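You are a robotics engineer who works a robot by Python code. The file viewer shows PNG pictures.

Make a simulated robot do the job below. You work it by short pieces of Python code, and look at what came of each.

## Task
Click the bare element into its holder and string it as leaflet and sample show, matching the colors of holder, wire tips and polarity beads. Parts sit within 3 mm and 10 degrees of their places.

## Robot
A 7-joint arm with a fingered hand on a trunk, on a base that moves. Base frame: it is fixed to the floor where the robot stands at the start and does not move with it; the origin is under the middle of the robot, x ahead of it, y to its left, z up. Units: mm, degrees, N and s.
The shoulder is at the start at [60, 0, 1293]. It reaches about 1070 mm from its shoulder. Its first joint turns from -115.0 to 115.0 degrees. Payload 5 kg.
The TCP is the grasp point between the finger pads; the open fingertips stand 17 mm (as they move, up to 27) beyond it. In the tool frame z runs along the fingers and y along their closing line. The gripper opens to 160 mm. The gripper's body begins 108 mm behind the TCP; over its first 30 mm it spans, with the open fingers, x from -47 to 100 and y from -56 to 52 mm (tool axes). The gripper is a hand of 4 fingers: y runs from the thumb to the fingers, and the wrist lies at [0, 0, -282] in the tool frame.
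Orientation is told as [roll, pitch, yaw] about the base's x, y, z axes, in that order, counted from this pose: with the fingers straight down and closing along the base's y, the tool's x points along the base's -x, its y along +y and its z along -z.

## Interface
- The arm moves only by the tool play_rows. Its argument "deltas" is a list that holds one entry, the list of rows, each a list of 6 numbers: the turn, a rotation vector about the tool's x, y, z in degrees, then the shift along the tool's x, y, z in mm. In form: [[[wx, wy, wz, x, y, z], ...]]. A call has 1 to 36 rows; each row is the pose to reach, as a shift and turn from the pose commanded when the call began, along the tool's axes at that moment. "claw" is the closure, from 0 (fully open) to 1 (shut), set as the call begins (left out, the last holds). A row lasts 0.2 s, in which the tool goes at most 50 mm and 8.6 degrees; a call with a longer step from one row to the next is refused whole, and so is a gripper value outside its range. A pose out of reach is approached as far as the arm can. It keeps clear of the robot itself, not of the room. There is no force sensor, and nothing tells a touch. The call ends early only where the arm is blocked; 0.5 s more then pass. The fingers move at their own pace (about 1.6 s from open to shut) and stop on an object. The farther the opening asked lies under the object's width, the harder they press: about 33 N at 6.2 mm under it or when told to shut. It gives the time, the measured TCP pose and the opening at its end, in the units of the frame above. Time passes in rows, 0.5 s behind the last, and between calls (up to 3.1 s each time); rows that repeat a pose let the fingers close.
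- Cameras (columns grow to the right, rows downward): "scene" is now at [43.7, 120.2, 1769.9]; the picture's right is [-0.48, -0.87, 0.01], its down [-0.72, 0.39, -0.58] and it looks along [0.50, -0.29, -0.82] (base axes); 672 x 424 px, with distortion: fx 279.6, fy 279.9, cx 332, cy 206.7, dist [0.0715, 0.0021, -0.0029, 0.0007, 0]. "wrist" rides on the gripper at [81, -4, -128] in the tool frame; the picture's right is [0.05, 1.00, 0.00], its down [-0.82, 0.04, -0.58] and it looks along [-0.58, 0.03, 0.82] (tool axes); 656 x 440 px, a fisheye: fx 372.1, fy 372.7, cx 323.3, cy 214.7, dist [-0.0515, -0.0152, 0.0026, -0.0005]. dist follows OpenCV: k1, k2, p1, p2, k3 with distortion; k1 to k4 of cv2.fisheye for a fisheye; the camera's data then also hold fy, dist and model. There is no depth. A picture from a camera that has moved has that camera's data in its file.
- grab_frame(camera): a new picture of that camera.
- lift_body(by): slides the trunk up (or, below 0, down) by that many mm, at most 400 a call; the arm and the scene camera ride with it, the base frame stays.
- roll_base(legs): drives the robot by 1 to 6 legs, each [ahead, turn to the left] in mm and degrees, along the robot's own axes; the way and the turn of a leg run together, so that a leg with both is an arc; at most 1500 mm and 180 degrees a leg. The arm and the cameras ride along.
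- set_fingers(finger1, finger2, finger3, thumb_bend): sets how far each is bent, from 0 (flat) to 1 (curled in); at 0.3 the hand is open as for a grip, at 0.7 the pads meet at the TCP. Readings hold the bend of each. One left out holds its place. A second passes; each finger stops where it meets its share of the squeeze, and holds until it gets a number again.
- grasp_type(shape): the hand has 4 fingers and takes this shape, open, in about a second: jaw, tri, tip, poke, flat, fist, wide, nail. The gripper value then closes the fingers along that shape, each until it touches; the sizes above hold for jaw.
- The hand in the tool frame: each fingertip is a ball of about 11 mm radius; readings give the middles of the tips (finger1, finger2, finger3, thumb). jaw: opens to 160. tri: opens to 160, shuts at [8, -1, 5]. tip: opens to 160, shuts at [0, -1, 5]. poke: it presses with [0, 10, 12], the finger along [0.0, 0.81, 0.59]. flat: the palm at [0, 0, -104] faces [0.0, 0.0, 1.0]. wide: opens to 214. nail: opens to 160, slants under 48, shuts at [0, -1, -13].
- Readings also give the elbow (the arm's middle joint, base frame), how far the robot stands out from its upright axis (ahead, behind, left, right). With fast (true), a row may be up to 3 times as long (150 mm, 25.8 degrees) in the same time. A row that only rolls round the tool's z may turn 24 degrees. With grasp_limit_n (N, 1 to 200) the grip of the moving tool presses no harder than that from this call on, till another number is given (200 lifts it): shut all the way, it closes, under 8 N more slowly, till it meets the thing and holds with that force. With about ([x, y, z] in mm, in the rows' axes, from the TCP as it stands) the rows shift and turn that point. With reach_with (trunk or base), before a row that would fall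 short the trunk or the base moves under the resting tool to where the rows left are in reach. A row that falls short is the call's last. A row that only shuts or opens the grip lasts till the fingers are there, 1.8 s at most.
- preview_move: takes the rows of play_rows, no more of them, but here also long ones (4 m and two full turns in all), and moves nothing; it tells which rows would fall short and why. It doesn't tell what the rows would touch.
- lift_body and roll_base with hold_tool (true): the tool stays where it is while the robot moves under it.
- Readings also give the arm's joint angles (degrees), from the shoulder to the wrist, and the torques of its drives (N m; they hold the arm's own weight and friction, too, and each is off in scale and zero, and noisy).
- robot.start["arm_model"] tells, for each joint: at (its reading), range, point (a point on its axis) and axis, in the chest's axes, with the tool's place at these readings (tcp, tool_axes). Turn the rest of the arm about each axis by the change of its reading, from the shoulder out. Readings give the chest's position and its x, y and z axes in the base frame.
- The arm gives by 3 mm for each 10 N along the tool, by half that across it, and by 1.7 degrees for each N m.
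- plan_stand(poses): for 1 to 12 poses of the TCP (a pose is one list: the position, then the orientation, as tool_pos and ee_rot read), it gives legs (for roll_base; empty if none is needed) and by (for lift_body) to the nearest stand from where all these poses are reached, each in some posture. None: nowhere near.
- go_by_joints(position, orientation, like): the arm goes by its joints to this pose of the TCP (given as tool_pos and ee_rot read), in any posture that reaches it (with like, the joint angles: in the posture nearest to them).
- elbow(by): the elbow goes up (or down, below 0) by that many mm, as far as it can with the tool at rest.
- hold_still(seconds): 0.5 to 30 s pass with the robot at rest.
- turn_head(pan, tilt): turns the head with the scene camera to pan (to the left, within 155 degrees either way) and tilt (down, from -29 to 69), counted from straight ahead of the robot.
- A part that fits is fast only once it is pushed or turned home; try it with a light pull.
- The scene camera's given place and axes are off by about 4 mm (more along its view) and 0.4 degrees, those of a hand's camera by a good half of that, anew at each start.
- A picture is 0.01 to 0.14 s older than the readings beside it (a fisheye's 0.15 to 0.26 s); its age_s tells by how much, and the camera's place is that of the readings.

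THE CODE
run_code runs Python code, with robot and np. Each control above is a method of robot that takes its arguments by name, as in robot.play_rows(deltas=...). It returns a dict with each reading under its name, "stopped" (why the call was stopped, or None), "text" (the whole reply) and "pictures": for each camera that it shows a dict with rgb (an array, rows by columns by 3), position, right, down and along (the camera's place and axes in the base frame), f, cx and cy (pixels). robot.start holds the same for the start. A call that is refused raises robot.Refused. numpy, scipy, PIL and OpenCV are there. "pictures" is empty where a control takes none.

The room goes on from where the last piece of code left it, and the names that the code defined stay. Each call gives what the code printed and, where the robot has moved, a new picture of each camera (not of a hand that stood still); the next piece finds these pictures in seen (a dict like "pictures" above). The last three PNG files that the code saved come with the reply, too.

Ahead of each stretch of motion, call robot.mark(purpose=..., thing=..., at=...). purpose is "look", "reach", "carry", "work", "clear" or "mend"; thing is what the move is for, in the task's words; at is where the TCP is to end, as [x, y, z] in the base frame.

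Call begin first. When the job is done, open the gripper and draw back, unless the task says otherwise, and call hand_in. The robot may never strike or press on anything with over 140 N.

Request:
begin()

```text
The code runs in /workdir/runs/start0.
time_s: 0.0
tool_pos: [131.8, -603.2, 1098.5]
ee_rot: [-0.3, 0.0, 0.0]
grip_width: 159.8
shape: jaw
bend: [0.3, 0.3, 0.3, 0.3]
fingertips: [[30.5, 89.4, 7.2], [0.4, 89.7, 7.2], [-29.9, 89.9, 7.2], [-0.6, -92.1, 3.9]]
joint angles: [55.8, 44.9, -44.5, 89.6, 16.5, 71.0, 139.9]
joint torques: [3.87, -23.08, -5.72, -9.29, -0.19, -0.43, -0.08]
elbow: [200.6, -257.3, 1548.8]
trunk travel left (down, up): [-902.0, 88.0]
robot x, y, heading: [2.9, -1.0, -0.1]
stands out: [316.0, 301.0, 345.0, 711.0]
chest position: [28.8, -0.1, 1297.3]
chest axes: [[0.9998, 0.0002, -0.0219], [-0.0002, 1.0, 0.0003], [0.0219, -0.0002, 0.9998]]
head pan, tilt: [-29.0, 53.6]
at 0 s; pictures: scene, wrist
```

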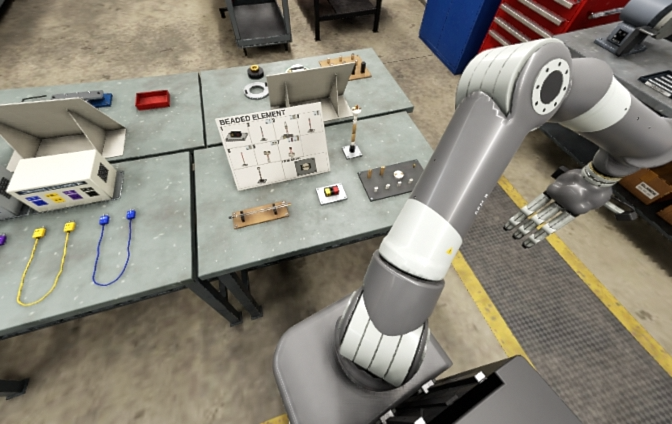

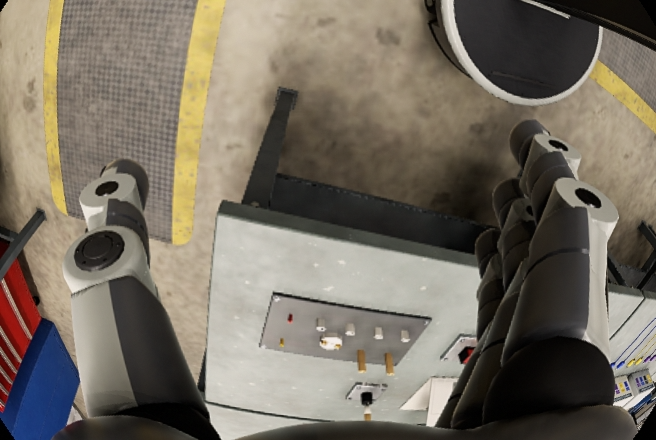

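```python
from PIL import Image
import cv2
s=robot.start
print(s.keys())
for k,v in s.items():
    if k not in('pictures','text'): print(k,v)
for c,p in s['pictures'].items():
    print(c,{k:v for k,v in p.items() if k!='rgb'})
def crop(p,box,scale,name):
    im=Image.fromarray(p['rgb'] if isinstance(p,dict) else p).crop(box)
    im=im.resize((int(im.width*scale),int(im.height*scale)),Image.LANCZOS); im.save(name)
crop(s['pictures']['scene'],(200,85,440,240),5,'a.png')
crop(s['pictures']['wrist'],(240,270,500,440),5,'b.png')
```

```text
dict_keys(['stopped', 'text', 'time_s', 'tool_pos', 'ee_rot', 'grip_width', 'shape', 'bend', 'fingertips', 'joint angles', 'joint torques', 'elbow', 'trunk travel left (down, up)', 'robot x, y, heading', 'stands out', 'chest position', 'chest axes', 'head pan, tilt', 'pictures', 'arm_model'])
stopped None
time_s 0.0
tool_pos [131.8, -603.2, 1098.5]
ee_rot [-0.3, 0.0, 0.0]
grip_width 159.8
shape jaw
bend [0.3, 0.3, 0.3, 0.3]
fingertips [[30.5, 89.4, 7.2], [0.4, 89.7, 7.2], [-29.9, 89.9, 7.2], [-0.6, -92.1, 3.9]]
joint angles [55.8, 44.9, -44.5, 89.6, 16.5, 71.0, 139.9]
joint torques [3.87, -23.08, -5.72, -9.29, -0.19, -0.43, -0.08]
elbow [200.6, -257.3, 1548.8]
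trunk travel left (down, up) [-902.0, 88.0]
robot x, y, heading [2.9, -1.0, -0.1]
stands out [316.0, 301.0, 345.0, 711.0]
chest position [28.8, -0.1, 1297.3]
chest axes [[0.9998, 0.0002, -0.0219], [-0.0002, 1.0, 0.0003], [0.0219, -0.0002, 0.9998]]
head pan, tilt [-29.0, 53.6]
arm_model {'at': [55.83, 44.91, -44.51, 89.56, 16.5, 70.99, 139.94], 'range': [[-112.0, 112.0], [-18.0, 155.0], [-147.0, 147.0], [2.0, 147.0], [-164.0, 164.0], [-164.0, 164.0], [-172.0, 172.0]], 'point': [[33.9, 0.3, -103.4], [31.7, 0.3, -3.4], [75.9, -67.4, 79.8], [167.8, -257.7, 253.7], [147.4, -383.2, 218.8], [72.0, -601.4, 84.1], [74.9, -601.6, 14.1]], 'axis': [[0.0219, -0.0003, -0.9998], [0.8272, 0.5616, 0.018], [0.3809, -0.584, 0.7169], [0.8795, -0.0104, -0.4758], [-0.2824, -0.8162, -0.5041], [0.6832, -0.559, -0.4699], [0.0423, -0.0032, -0.9991]], 'slides': [False, False, False, False, False, False, False], 'tcp': [83.9, -602.3, -197.4], 'tool_axes': [[-0.9991, 0.0001, -0.0423], [0.0002, 1.0, -0.0032], [0.0423, -0.0032, -0.9991]]}
scene {'position': array([  43.7,  120.2, 1769.9]), 'right': array([-0.4846, -0.8747,  0.0104]), 'down': array([-0.7171,  0.3904, -0.5774]), 'along': array([ 0.5009, -0.2873, -0.8164]), 'f': 279.6, 'cx': 332.0, 'cy': 206.7, 'fy': 279.9, 'dist': array([ 0.0715,  0.0021, -0.0029,  0.0007,  0.    ]), 'model': 'radial', 'age_s': 0.038}
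wrist {'position': array([  52. , -605.5, 1225.7]), 'right': array([-0.0522,  0.9987, -0.0028]), 'down': array([0.816 , 0.0444, 0.5764]), 'along': array([ 0.5758,  0.0278, -0.8171]), 'f': 372.1, 'cx': 323.3, 'cy': 214.7, 'fy': 372.7, 'dist': array([-0.0515, -0.0152,  0.0026, -0.0005]), 'model': 'fisheye', 'age_s': 0.202}
at 0 s; pictures: a.png, b.png
```

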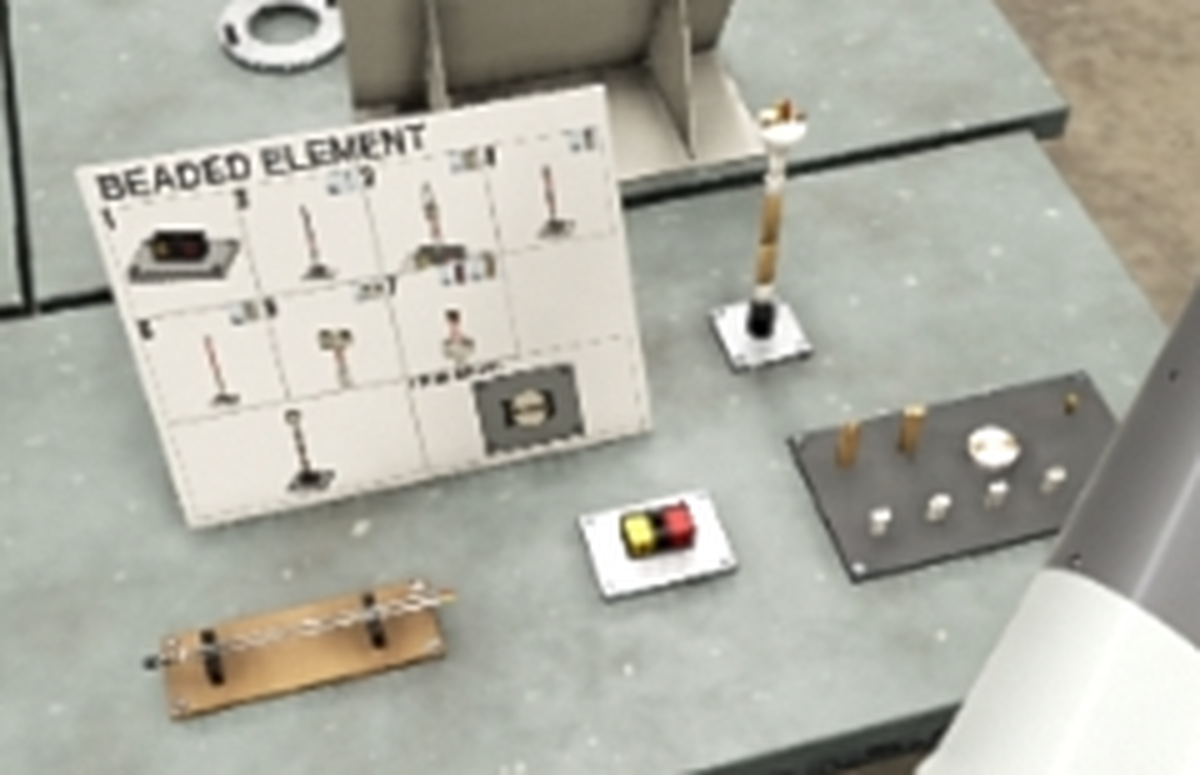

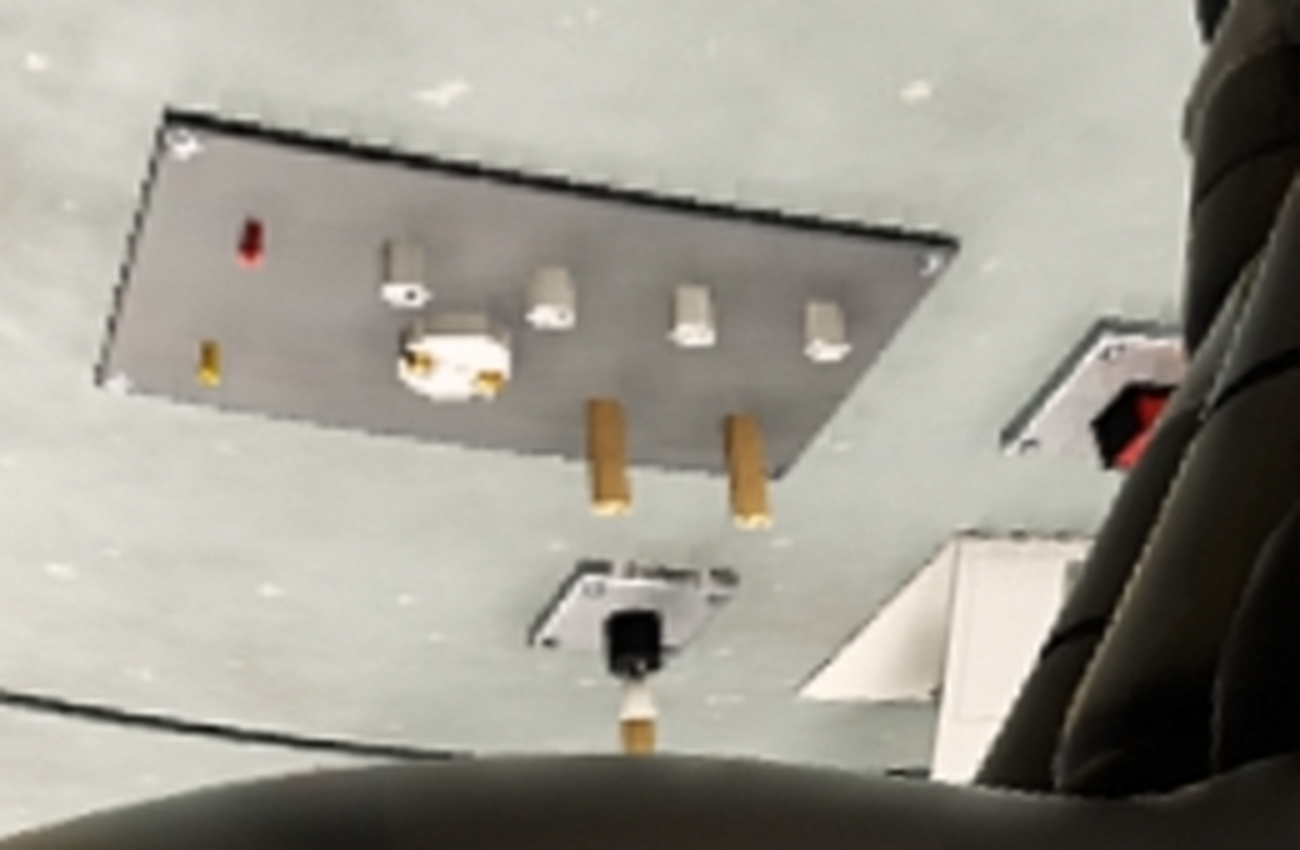

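```python
from scipy.spatial.transform import Rotation as Rot
from scipy.optimize import least_squares
from PIL import ImageDraw
np.set_printoptions(precision=2,suppress=True,linewidth=150)
def Kof(p): return np.array([[p['f'],0,p['cx']],[0,p.get('fy',p['f']),p['cy']],[0,0,1.]])
def Rc(p):
    R=np.array([p['right'],p['down'],p['along']],float).T
    u,_,vt=np.linalg.svd(R); return u@vt
def ray(p,uv):
    pt=np.array(uv,float).reshape(1,1,2)
    if p['model']=='fisheye': n=cv2.fisheye.undistortPoints(pt,Kof(p),np.array(p['dist'],float))[0,0]
    else: n=cv2.undistortPoints(pt,Kof(p),np.array(p['dist'],float))[0,0]
    d=Rc(p)@np.array([n[0],n[1],1.]); return d/np.linalg.norm(d)
def proj(p,X):
    X=np.atleast_2d(np.array(X,float)); Xc=(X-p['position'])@Rc(p)
    if p['model']=='fisheye':
        r=np.hypot(Xc[:,0],Xc[:,1]); th=np.arctan2(r,Xc[:,2]); k=p['dist']
        td=th*(1+k[0]*th**2+k[1]*th**4+k[2]*th**6+k[3]*th**8); s=td/np.maximum(r,1e-9)
        uv=np.c_[p['f']*Xc[:,0]*s+p['cx'],p['fy']*Xc[:,1]*s+p['cy']]
    else: uv=cv2.projectPoints(Xc.reshape(-1,1,3),np.zeros(3),np.zeros(3),Kof(p),np.array(p['dist'],float))[0].reshape(-1,2)
    return uv if len(uv)>1 else uv[0]
def onz(p,uv,z):
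    d=ray(p,uv); return p['position']+d*(z-p['position'][2])/d[2]
def tri(obs):
    A=np.zeros((3,3));b=np.zeros(3)
    for p,uv in obs:
        d=ray(p,uv);M=np.eye(3)-np.outer(d,d);A+=M;b+=M@p['position']
    X=np.linalg.solve(A,b); return X,[np.round(proj(p,X)-uv,1) for p,uv in obs]
def c2p(box,scale,xy): return (box[0]+(xy[0]+.5)/scale-.5,box[1]+(xy[1]+.5)/scale-.5)
S0=s['pictures']['scene'];W0=s['pictures']['wrist']
a=lambda x,y:c2p((200,85),5,(x,y)); b=lambda x,y:c2p((240,270),5,(x,y))
for n,pa,pb in [('tray near left',(858,570),(932,262)),('tray far left',(790,437),(778,478)),('tray far right',(1085,372),(100,382)),('disc',(993,443),(455,366)),('yellow',(1071,398),(210,378)),('bead1',(880,515),(828,346)),('bead4',(1055,474),(405,293)),('long1',(850,426),(752,520)),('holder plate nr',(728,562),(1113,350))]:
    print(n,*tri([(S0,a(*pa)),(W0,b(*pb))]))
```

```text
tray near left [ 588.66 -385.86  805.36] [array([-0.1,  0.8]), array([-0.8,  1.5])]
tray far left [ 746.49 -414.86  804.9 ] [array([-0.2,  0.9]), array([-1. ,  1.6])]
tray far right [ 682.83 -704.63  804.49] [array([-0.3,  0.8]), array([-1.1,  1.4])]
disc [ 642.44 -564.5   816.88] [array([-0.3,  1.1]), array([-1.4,  2.2])]
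yellow [ 651.08 -657.79  820.95] [array([-0.3,  0.9]), array([-1.3,  1.8])]
bead1 [ 617.29 -424.3   824.59] [array([-0.1,  1. ]), array([-1.2,  2.1])]
bead4 [ 582.55 -585.49  825.56] [array([-0.2,  0.8]), array([-1. ,  1.6])]
long1 [ 696.84 -441.1   854.59] [array([-0.2,  0.7]), array([-0.8,  1.3])]
holder plate nr [ 646.58 -289.9   810.81] [array([-0.1,  0.7]), array([-0.7,  1.3])]
at 0 s; pictures: none, as the robot has not moved
```

```python
for n,pa,z in [('leaf BL',(192,528),800),('leaf BR',(652,430),800),('sample base',(761,335),806),('holder',(657,524),830),('hp1',(578,516),806),('hp2',(706,490),806),('hp3',(737,562),806),('hp4',(606,597),806),('el left',(145,664),840),('el right',(455,596),840),('rest1',(175,718),805),('rest2',(445,650),805),('rest3',(160,636),805)]:
    print(n,onz(S0,a(*pa),z))
for z in (950,975,1000,1025):
    print(z,onz(S0,a(78,168),z),onz(S0,a(603,86),z),onz(S0,a(783,120),z))
for uv in [(199,279),(385,236),(195,150),(405,112)]: print(onz(S0,uv,800))
crop(S0,(210,95,340,195),9,'a.png')
```

```text
leaf BL [912.42  97.74 800.  ]
leaf BR [ 823.45 -312.7   800.  ]
sample base [ 876.82 -463.43  806.  ]
holder [ 702.12 -250.88  830.  ]
hp1 [ 760.21 -203.24  806.  ]
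hp2 [ 732.08 -317.88  806.  ]
hp3 [ 649.01 -300.91  806.  ]
hp4 [ 670.17 -183.98  806.  ]
el left [762.54 173.54 840.  ]
el right [707.87 -65.27 840.  ]
rest1 [728.72 170.38 805.  ]
rest2 [686.47 -42.46 805.  ]
rest3 [810.62 156.69 805.  ]
950 [1219.8    56.78  950.  ] [1112.59 -416.84  950.  ] [ 986.34 -542.03  950.  ]
975 [1183.94   58.71  975.  ] [1080.   -400.47  975.  ] [ 957.59 -521.83  975.  ]
1000 [1148.08   60.64 1000.  ] [1047.41 -384.09 1000.  ] [ 928.85 -501.64 1000.  ]
1025 [1112.22   62.58 1025.  ] [1014.81 -367.72 1025.  ] [ 900.11 -481.45 1025.  ]
[589.58 341.42 800.  ]
[ 414.5  -336.33  800.  ]
[1244.71  196.78  800.  ]
[1003.39 -881.75  800.  ]
at 0 s; pictures: a.png
```

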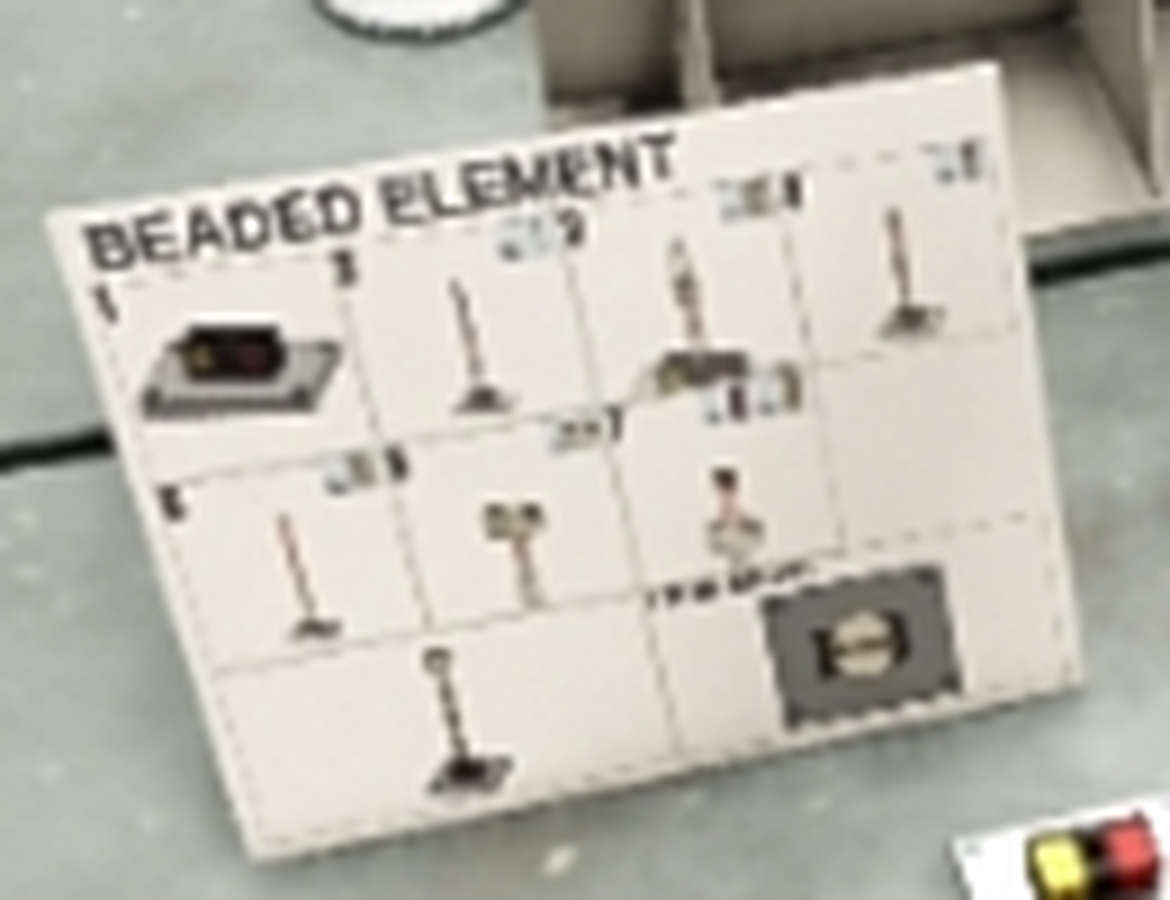

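```python
R0=np.diag([-1.,1,-1])
def e2R(e): return Rot.from_euler('xyz',e,degrees=True).as_matrix()@R0
def R2e(R): return Rot.from_matrix(R@R0).as_euler('xyz',degrees=True)
def Rz(a): return Rot.from_euler('z',a,degrees=True).as_matrix()
def Rv(v): return Rot.from_rotvec(np.array(v,float),degrees=True).as_matrix()
def ori(az,dn,roll=0):
    # tool z points to azimuth az, dn degrees below level, camera on top
    z=np.array([np.cos(np.radians(dn)),0,-np.sin(np.radians(dn))]); y=np.array([0,-1.,0]); x=np.cross(y,z)
    return Rz(az)@np.c_[x,y,z]@Rz(roll)
AM=s['arm_model']
def fk(q,st):
    R=np.eye(3);t=np.zeros(3);pts=[]
    for i in range(7):
        ax=np.array(AM['axis'][i]);ax=ax/np.linalg.norm(ax);p=np.array(AM['point'][i])
        pts.append(R@p+t)
        Ri=Rv(ax*(q[i]-AM['at'][i])); t=R@(p-Ri@p)+t; R=R@Ri
    C=np.array(st['chest axes']).T;c=np.array(st['chest position'])
    return c+C@(R@np.array(AM['tcp'])+t), C@R@np.array(AM['tool_axes']).T, [c+C@p for p in pts]
print(fk(s['joint angles'],s)[:2], e2R(s['ee_rot']))
last=s
cmdP=np.array(s['tool_pos']);cmdR=e2R(s['ee_rot'])
def rel(P,R,P0=None,Rr=None):
    P0=cmdP if P0 is None else P0; Rr=cmdR if Rr is None else Rr
    return list(Rot.from_matrix(Rr.T@R).as_rotvec(degrees=True))+list(Rr.T@(np.array(P)-P0))
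PA,RA=np.array([600,-440,1060.]),ori(-15,15)
PB,RB=np.array([730,-80,1000.]),ori(-12,5)
r=robot.preview_move(deltas=[[rel((cmdP+PA)/2,ori(-90,55)),rel(PA,RA),rel(PB,RB)]]); print(r['text'])
```

```text
(array([ 108.82, -601.99, 1097.77]), array([[-1.  , -0.  ,  0.02],
       [-0.  ,  1.  , -0.  ],
       [-0.02, -0.  , -1.  ]])) [[-1.    0.    0.  ]
 [ 0.    1.   -0.01]
 [ 0.   -0.01 -1.  ]]
every row is in reach
fingertips at the last pose, as now bent (base frame): [[720.0, -169.0, 1030.0], [717.0, -168.0, 1000.0], [714.0, -168.0, 970.0], [752.0, 10.0, 1000.0]]
at 0 s; pictures: scene, wrist
```

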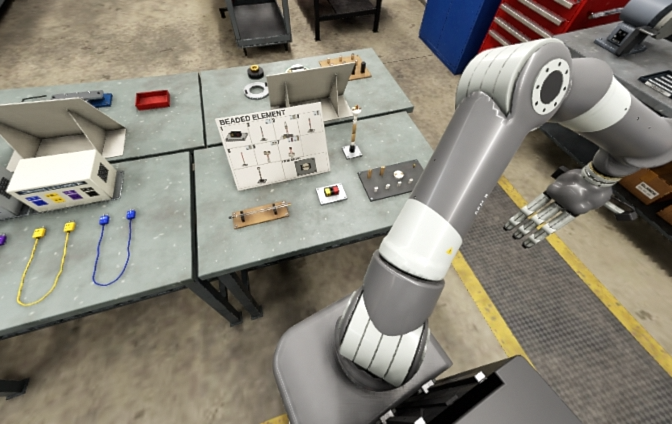

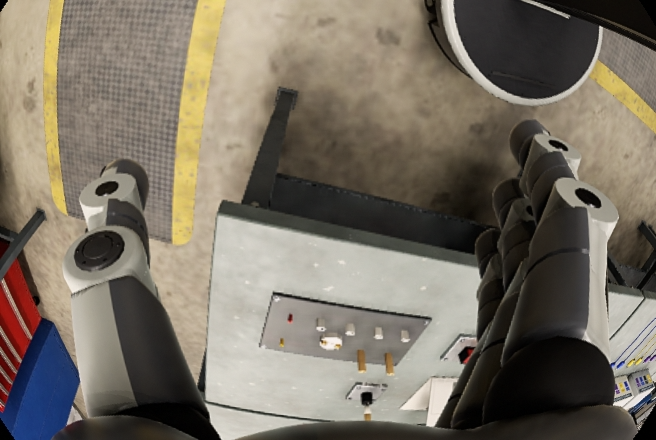

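```python
Rt=e2R(s['ee_rot']); camT=Rt.T@(W0['position']-np.array(s['tool_pos'])); camR=Rt.T@Rc(W0)
print(camT,camR)
def vcam(P,R):
    p={k:v for k,v in W0.items() if k!='rgb'}; p['position']=np.array(P)+R@camT; M=R@camR
    p['right'],p['down'],p['along']=M.T; return p
leaf=[[912,98,800],[823,-313,800],[1020,75,1075],[931,-336,1075]]
for P,R in [([760,-90,990],ori(-12,0)),([770,-85,1000],ori(-12,-8)),([760,-83,985],ori(-12,-8))]:
    print(proj(vcam(P,R),leaf).round().tolist(), proj(vcam(P,R),[702,-251,830]))
for P,R in [([720,-440,1030],ori(-12,5)),([740,-435,1010],ori(-12,0))]:
    print(proj(vcam(P,R),[[877,-463,800],[877,-463,1050],[697,-441,850]]).round().tolist())
r=robot.preview_move(deltas=[[rel((cmdP+PA)/2,ori(-90,55)),rel([740,-435,1010],ori(-12,0)),rel([760,-83,985],ori(-12,-8))]]); print(r['text']); print(r.keys())
```

```text
[  79.8    -2.97 -127.19] [[ 0.05 -0.82 -0.58]
 [ 1.    0.04  0.03]
 [-0.   -0.58  0.82]]
[[112.0, 284.0], [503.0, 301.0], [114.0, 4.0], [528.0, 22.0]] [524.96 395.62]
[[112.0, 324.0], [510.0, 340.0], [120.0, 38.0], [528.0, 58.0]] [538.52 428.33]
[[112.0, 308.0], [512.0, 324.0], [125.0, 25.0], [524.0, 44.0]] [543.27 408.57]
[[303.0, 272.0], [310.0, 47.0], [316.0, 407.0]]
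[[310.0, 293.0], [322.0, 43.0], [331.0, 438.0]]
every row is in reach
fingertips at the last pose, as now bent (base frame): [[743.0, -170.0, 1016.0], [747.0, -171.0, 986.0], [751.0, -172.0, 957.0], [782.0, 7.0, 986.0]]
dict_keys(['stopped', 'text', 'every row is in reach', 'fingertips at the last pose, as now bent (base frame)', 'pictures'])
at 0 s; pictures: scene, wrist
```

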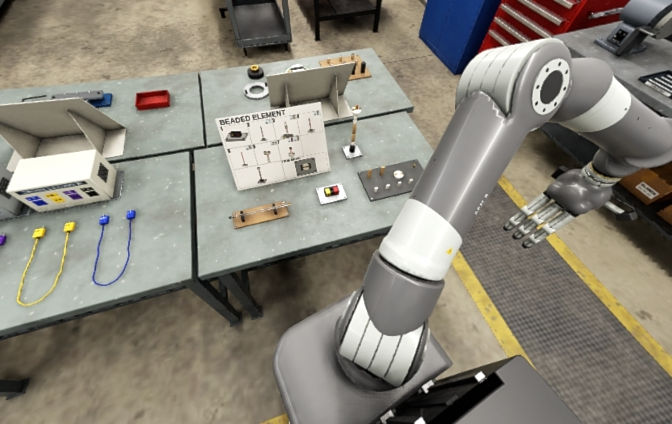

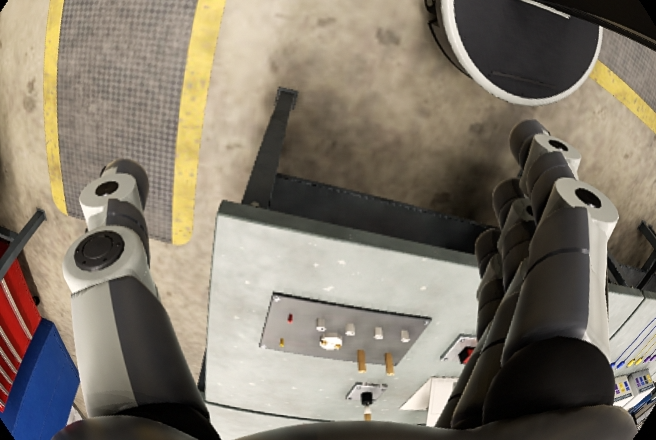

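```python
from scipy.interpolate import CubicSpline, PchipInterpolator
from scipy.spatial.transform import RotationSpline, Slerp
import pickle
LOG=[];PIC={}
def path(wps,vl=42,va=7.5,nmin=2):
    Ps=[cmdP]+[np.array(w[0],float) for w in wps]; Rs=[cmdR]+[w[1] for w in wps]
    d=[max(np.linalg.norm(Ps[i+1]-Ps[i])/vl,np.degrees(Rot.from_matrix(Rs[i].T@Rs[i+1]).magnitude())/va,1e-3) for i in range(len(wps))]
    t=np.r_[0,np.cumsum(d)]
    fp=PchipInterpolator(t,np.array(Ps)) if len(wps)>1 else (lambda x:Ps[0]+np.outer(x/t[-1],Ps[1]-Ps[0]))
    fr=RotationSpline(t,Rot.from_matrix(Rs)) if len(wps)>1 else Slerp(t,Rot.from_matrix(Rs))
    tt=np.linspace(0,t[-1],600); PP=fp(tt); RR=fr(tt)
    ds=np.maximum(np.linalg.norm(np.diff(PP,axis=0),axis=1)/vl,np.degrees((RR[:-1].inv()*RR[1:]).magnitude())/va)+1e-9
    S=np.r_[0,np.cumsum(ds)]
    n=max(nmin,int(np.ceil(S[-1]))+(2 if S[-1]>2 else 1 if S[-1]>0.6 else 0))
    w=np.ones(n)
    if n>=5: w[0]=w[-1]=0.35; w[1]=w[-2]=0.75
    elif n>=3: w[0]=w[-1]=0.55
    ts=np.clip(np.interp(np.cumsum(w)/w.sum()*S[-1],S,tt),0,t[-1])
    return list(zip(fp(ts),fr(ts).as_matrix()))
def show(r):
    print('t',r['time_s'],'stop',r['stopped'],'pos',r['tool_pos'],'rot',r['ee_rot'],'w',r['grip_width'],'q',r['joint angles'])
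    print('  cmd',cmdP,R2e(cmdR),'err',np.array(r['tool_pos'])-cmdP,'roterr',Rot.from_matrix(e2R(r['ee_rot'])@cmdR.T).as_rotvec(degrees=True))
    print('  tips',r['fingertips'],'bend',r['bend'],'tq',r['joint torques'])
def play(poses,quiet=False,**kw):
    global cmdP,cmdR,last
    for i in range(0,len(poses),36):
        ch=poses[i:i+36]
        r=robot.play_rows(deltas=[[[float(x) for x in rel(P,R)] for P,R in ch]],**kw)
        cmdP,cmdR=np.array(ch[-1][0],float),ch[-1][1]; last=r
        LOG.append(({k:v for k,v in r.items() if k!='pictures'},cmdP.copy(),cmdR.copy()))
        if r['stopped'] or 'short' in r['text']: print(r['text']); break
    if not quiet: show(r)
    return r
def go(wps,vl=42,va=7.5,nmin=2,**kw): return play(path(wps,vl,va,nmin),**kw)
def snap(name,cam='wrist'):
    r=robot.grab_frame(camera=cam); p=r['pictures'][cam]; p=dict(p); p['cmdP']=cmdP.copy();p['cmdR']=cmdR.copy()
    p['rd']={k:v for k,v in (r if 'tool_pos' in r else last).items() if k!='pictures'}
    PIC[name]=p; return p
def prev(wps):
    r=robot.preview_move(deltas=[[[float(x) for x in rel(P,R)] for P,R in wps]]); print(r['text'])
wps=[([360,-590,1075],ori(-95,65)),([610,-530,985],ori(-22,25))]
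ps=path(wps); print(len(ps))
robot.mark(purpose='look',thing='tray of beads, on the way to the bare element',at=[610,-530,985])
r=play(ps); print(r['text'])
print(fk(r['joint angles'],r)[0])
p=snap('tray1'); crop(p,(150,100,500,380),3.5,'a.png')
```

```text
25
t 6.2 stop None pos [609.8, -528.3, 985.6] rot [-0.4, 65.0, 157.5] w 159.8 q [67.6, 59.1, 13.5, 102.2, -30.1, -51.3, 109.2]
  cmd [ 610. -530.  985.] [  0.  65. 158.] err [-0.2  1.7  0.6] roterr [ 0.16 -0.06 -0.14]
  tips [[29.9, 89.4, 5.4], [0.1, 89.5, 5.5], [-29.7, 90.3, 6.5], [-0.6, -92.1, 3.9]] bend [0.3, 0.3, 0.3, 0.3] tq [3.39, -25.98, 5.41, -7.07, -0.27, -2.07, -0.16]
time_s: 6.2
tool_pos: [609.8, -528.3, 985.6]
ee_rot: [-0.4, 65.0, 157.5]
grip_width: 159.8
shape: jaw
bend: [0.3, 0.3, 0.3, 0.3]
fingertips: [[29.9, 89.4, 5.4], [0.1, 89.5, 5.5], [-29.7, 90.3, 6.5], [-0.6, -92.1, 3.9]]
joint angles: [67.6, 59.1, 13.5, 102.2, -30.1, -51.3, 109.2]
joint torques: [3.39, -25.98, 5.41, -7.07, -0.27, -2.07, -0.16]
elbow: [203.8, -320.9, 1457.4]
joints allow a turn about the tool's z of: [210.0, -340.0]
trunk travel left (down, up): [-902.0, 88.0]
robot x, y, heading: [2.9, -1.0, -0.1]
stands out: [665.0, 301.0, 345.0, 636.0]
chest position: [28.7, -0.2, 1297.5]
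chest axes: [[0.9998, 0.0003, -0.0218], [-0.0003, 1.0, 0.0004], [0.0218, -0.0003, 0.9998]]
head pan, tilt: [-29.0, 53.6]
[ 587.22 -528.35  994.7 ]
at 6 s; pictures: scene, wrist, a.png
```

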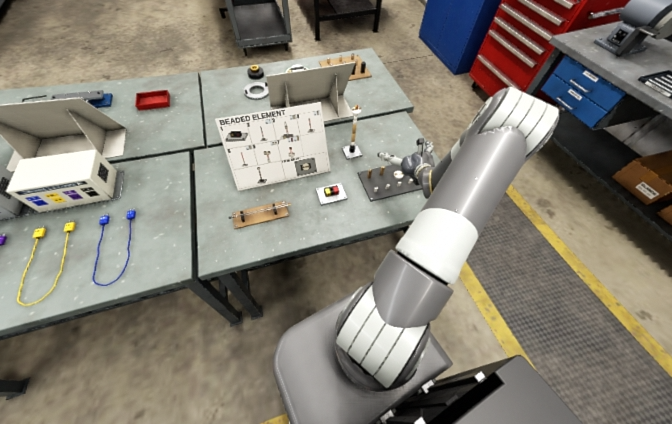

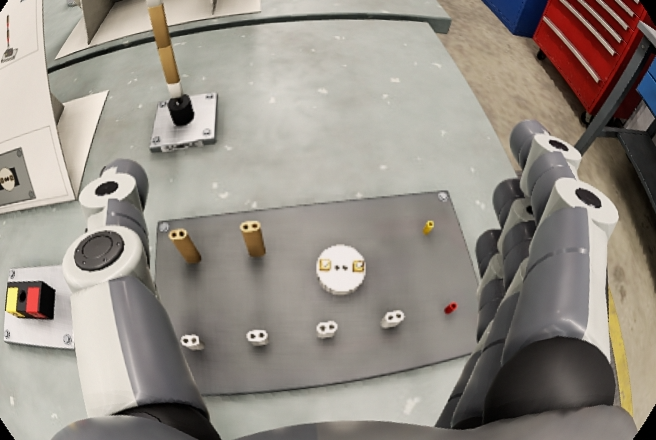

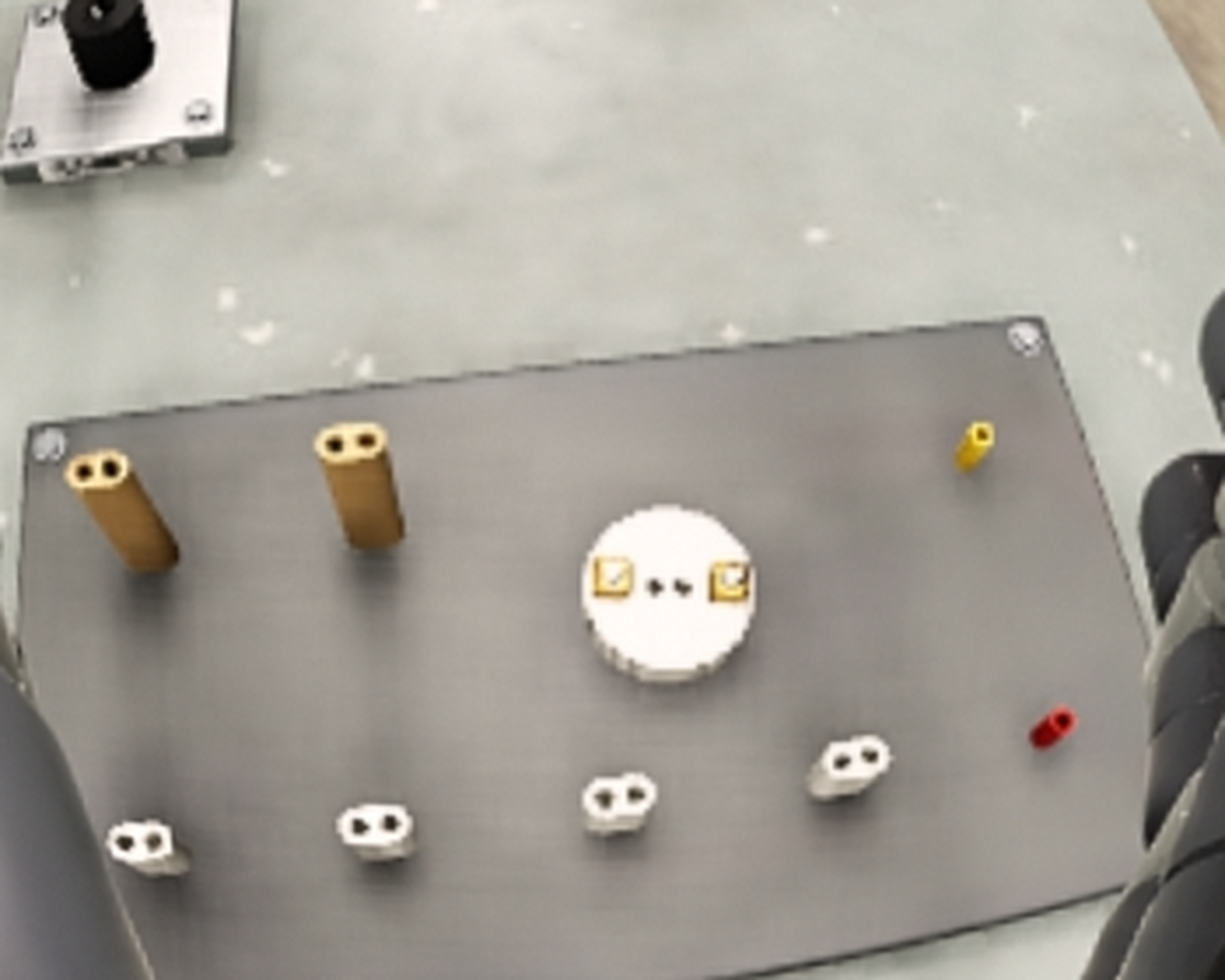

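```python
snap('scene1','scene')
robot.mark(purpose='look',thing='sample, on the way to the bare element',at=[750,-437,1010])
r=go([([750,-437,1010],ori(-12,0))])
p=snap('sample'); crop(p,(240,10,400,330),4,'a.png')
```

```text
t 8.1 stop None pos [747.8, -437.8, 1010.4] rot [50.2, 89.8, -141.8] w 159.8 q [63.6, 75.9, 24.8, 89.6, -26.6, -74.2, 105.5]
code6:33: UserWarning: Gimbal lock detected. Setting third angle to zero since it is not possible to uniquely determine all angles.
  if not quiet: show(r)
  cmd [ 750. -437. 1010.] [-168.   90.    0.] err [-2.2 -0.8  0.4] roterr [-0.12  0.16 -0.  ]
  tips [[29.9, 89.4, 5.4], [0.1, 89.5, 5.5], [-29.7, 90.3, 6.5], [-0.6, -92.1, 3.9]] bend [0.3, 0.3, 0.3, 0.3] tq [2.64, -28.07, 7.8, -5.66, -0.43, -2.31, -0.1]
at 8 s; pictures: scene, wrist, a.png
```

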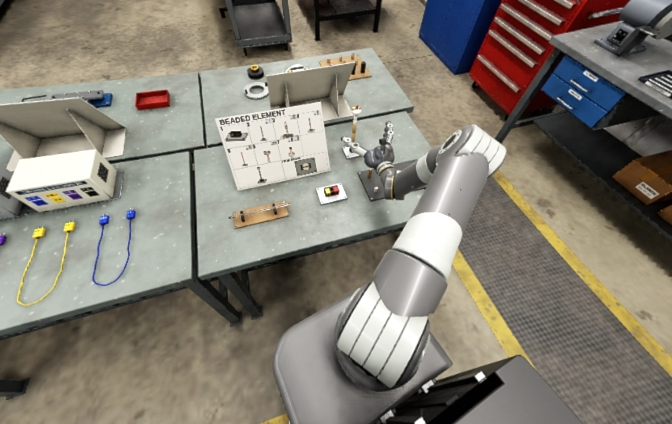

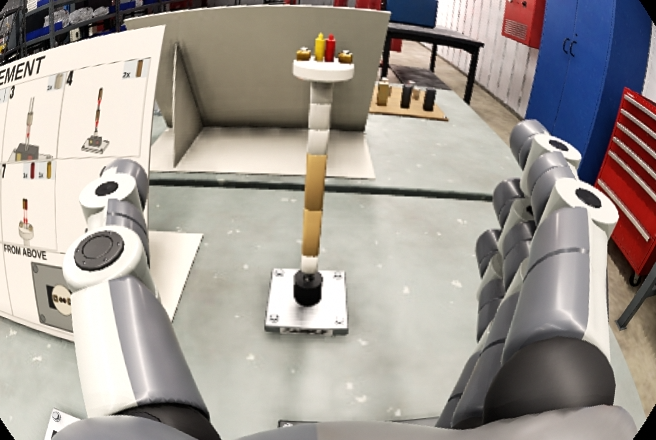

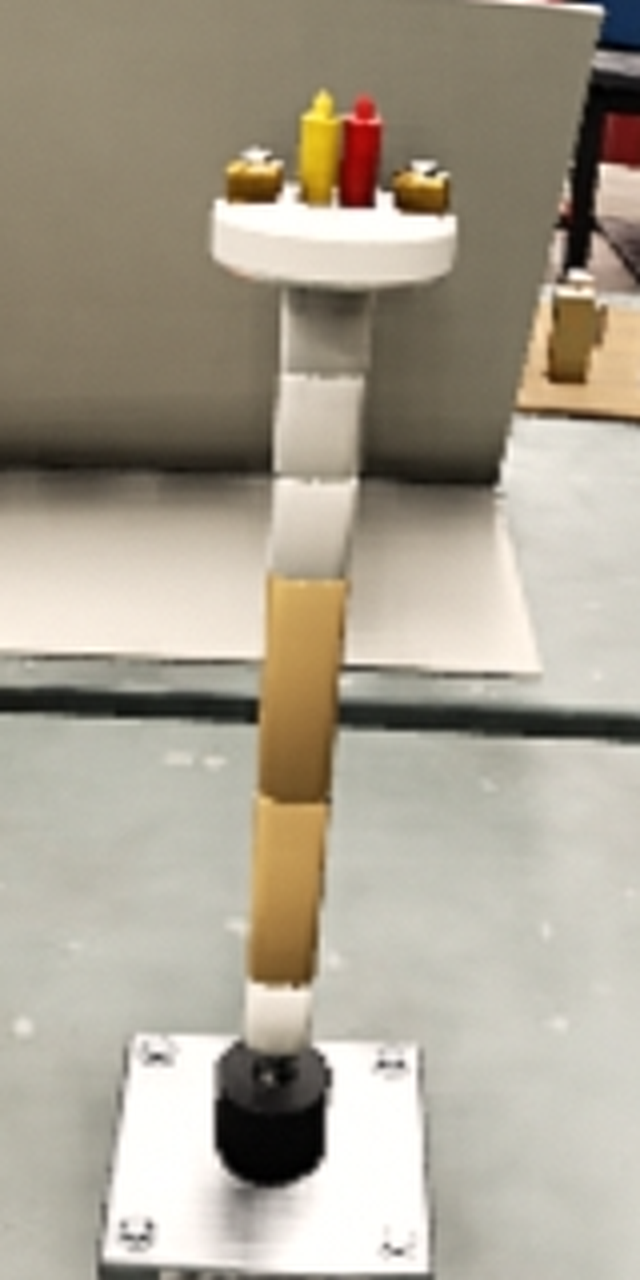

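```python
import warnings; warnings.filterwarnings('ignore')
robot.mark(purpose='look',thing='leaflet, on the way to the bare element',at=[765,-85,995])
r=go([([745,-260,1003],ori(-12,-3)),([765,-85,995],ori(-12,-6))])
p=snap('leaf'); crop(p,(110,20,330,230),5.5,'a.png'); crop(p,(310,20,540,230),5.5,'b.png'); crop(p,(150,200,520,340),3.6,'c.png')
```

```text
t 10.8 stop None pos [763.2, -85.1, 995.4] rot [-179.8, 84.0, -12.0] w 159.8 q [49.9, 92.5, 44.3, 109.0, 0.7, -106.3, 76.3]
  cmd [765. -85. 995.] [180.  84. -12.] err [-1.8 -0.1  0.4] roterr [ 0.02 -0.   -0.2 ]
  tips [[29.9, 89.4, 5.4], [0.1, 89.5, 5.5], [-29.7, 90.3, 6.5], [-0.6, -92.1, 3.9]] bend [0.3, 0.3, 0.3, 0.3] tq [2.4, -21.27, 12.0, 1.12, -1.73, -2.11, -0.06]
at 11 s; pictures: scene, wrist, a.png, b.png, c.png
```

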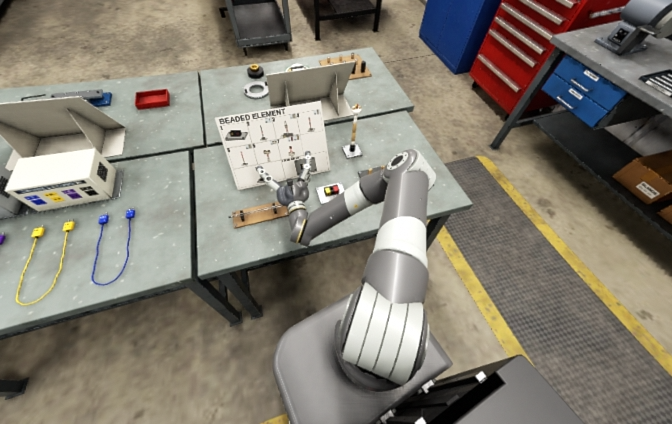

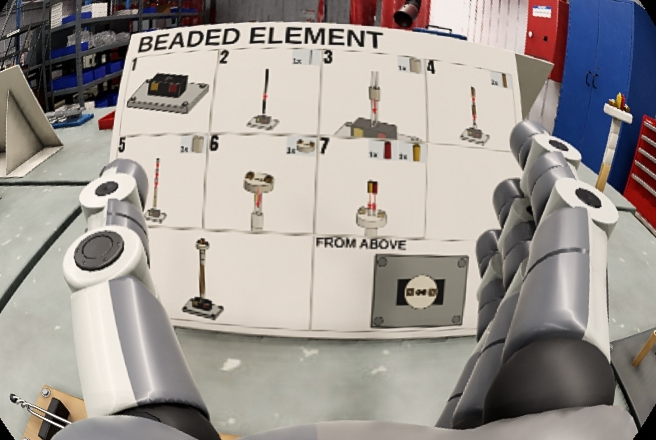

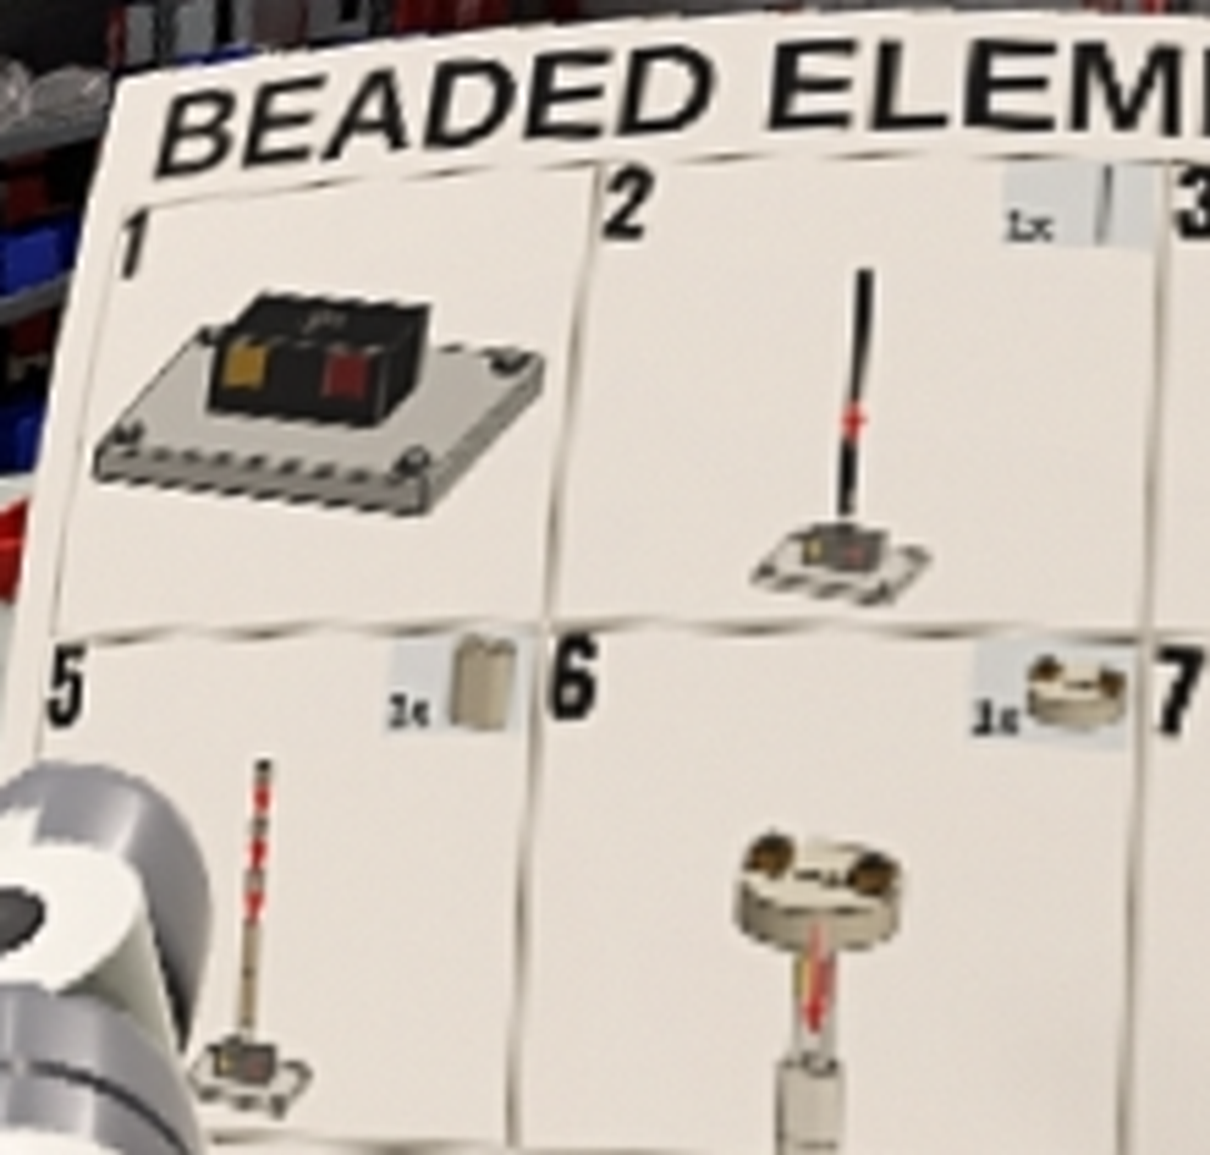

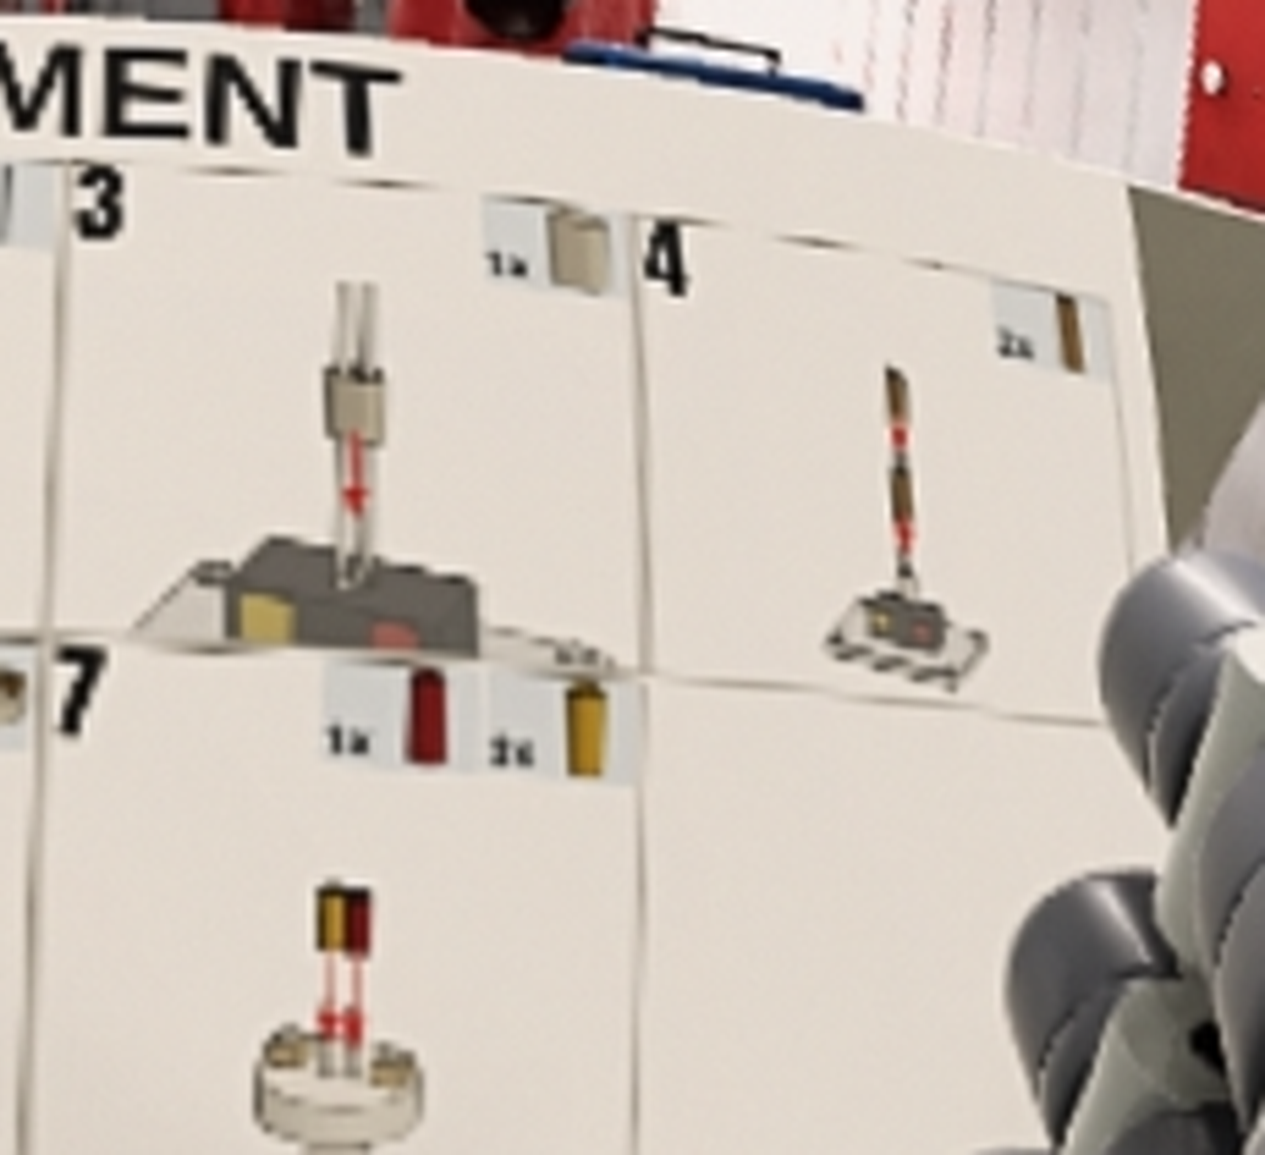

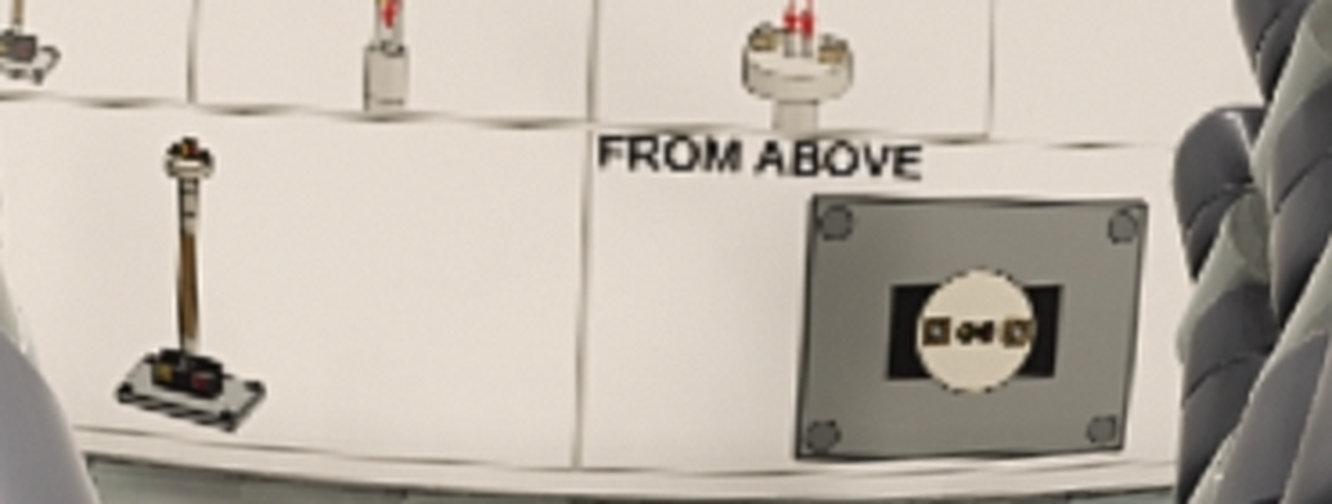

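```python
crop(PIC['leaf'],(0,370,100,440),10,'a.png'); crop(PIC['scene1'],(222,192,302,236),14,'b.png'); crop(PIC['tray1'],(0,255,90,355),10,'c.png')
for k,p in PIC.items():
    if p['model']=='fisheye':
        print(k,'cam by cmd',p['cmdR'].T@(p['position']-p['cmdP']),'cam by reading',e2R(p['rd']['ee_rot']).T@(p['position']-np.array(p['rd']['tool_pos'])), Rot.from_matrix(p['cmdR'].T@Rc(p)@camR.T).as_rotvec(degrees=True),p['rd']['tool_pos'],p['rd']['time_s'])
```

```text
tray1 cam by cmd [  80.25   -5.49 -128.17] cam by reading [  80.04   -4.17 -127.17] [ 0.08 -0.01  0.11] [609.8, -528.3, 985.6] 6.2
sample cam by cmd [  79.4    -4.41 -128.83] cam by reading [  78.73   -5.44 -127.02] [ 0.01 -0.14 -0.19] [747.8, -437.8, 1010.4] 8.1
leaf cam by cmd [  81.46   -5.62 -128.33] cam by reading [  80.88   -5.65 -126.66] [-0.   -0.15 -0.02] [763.2, -85.1, 995.4] 10.8
at 11 s; pictures: a.png, b.png, c.png
```

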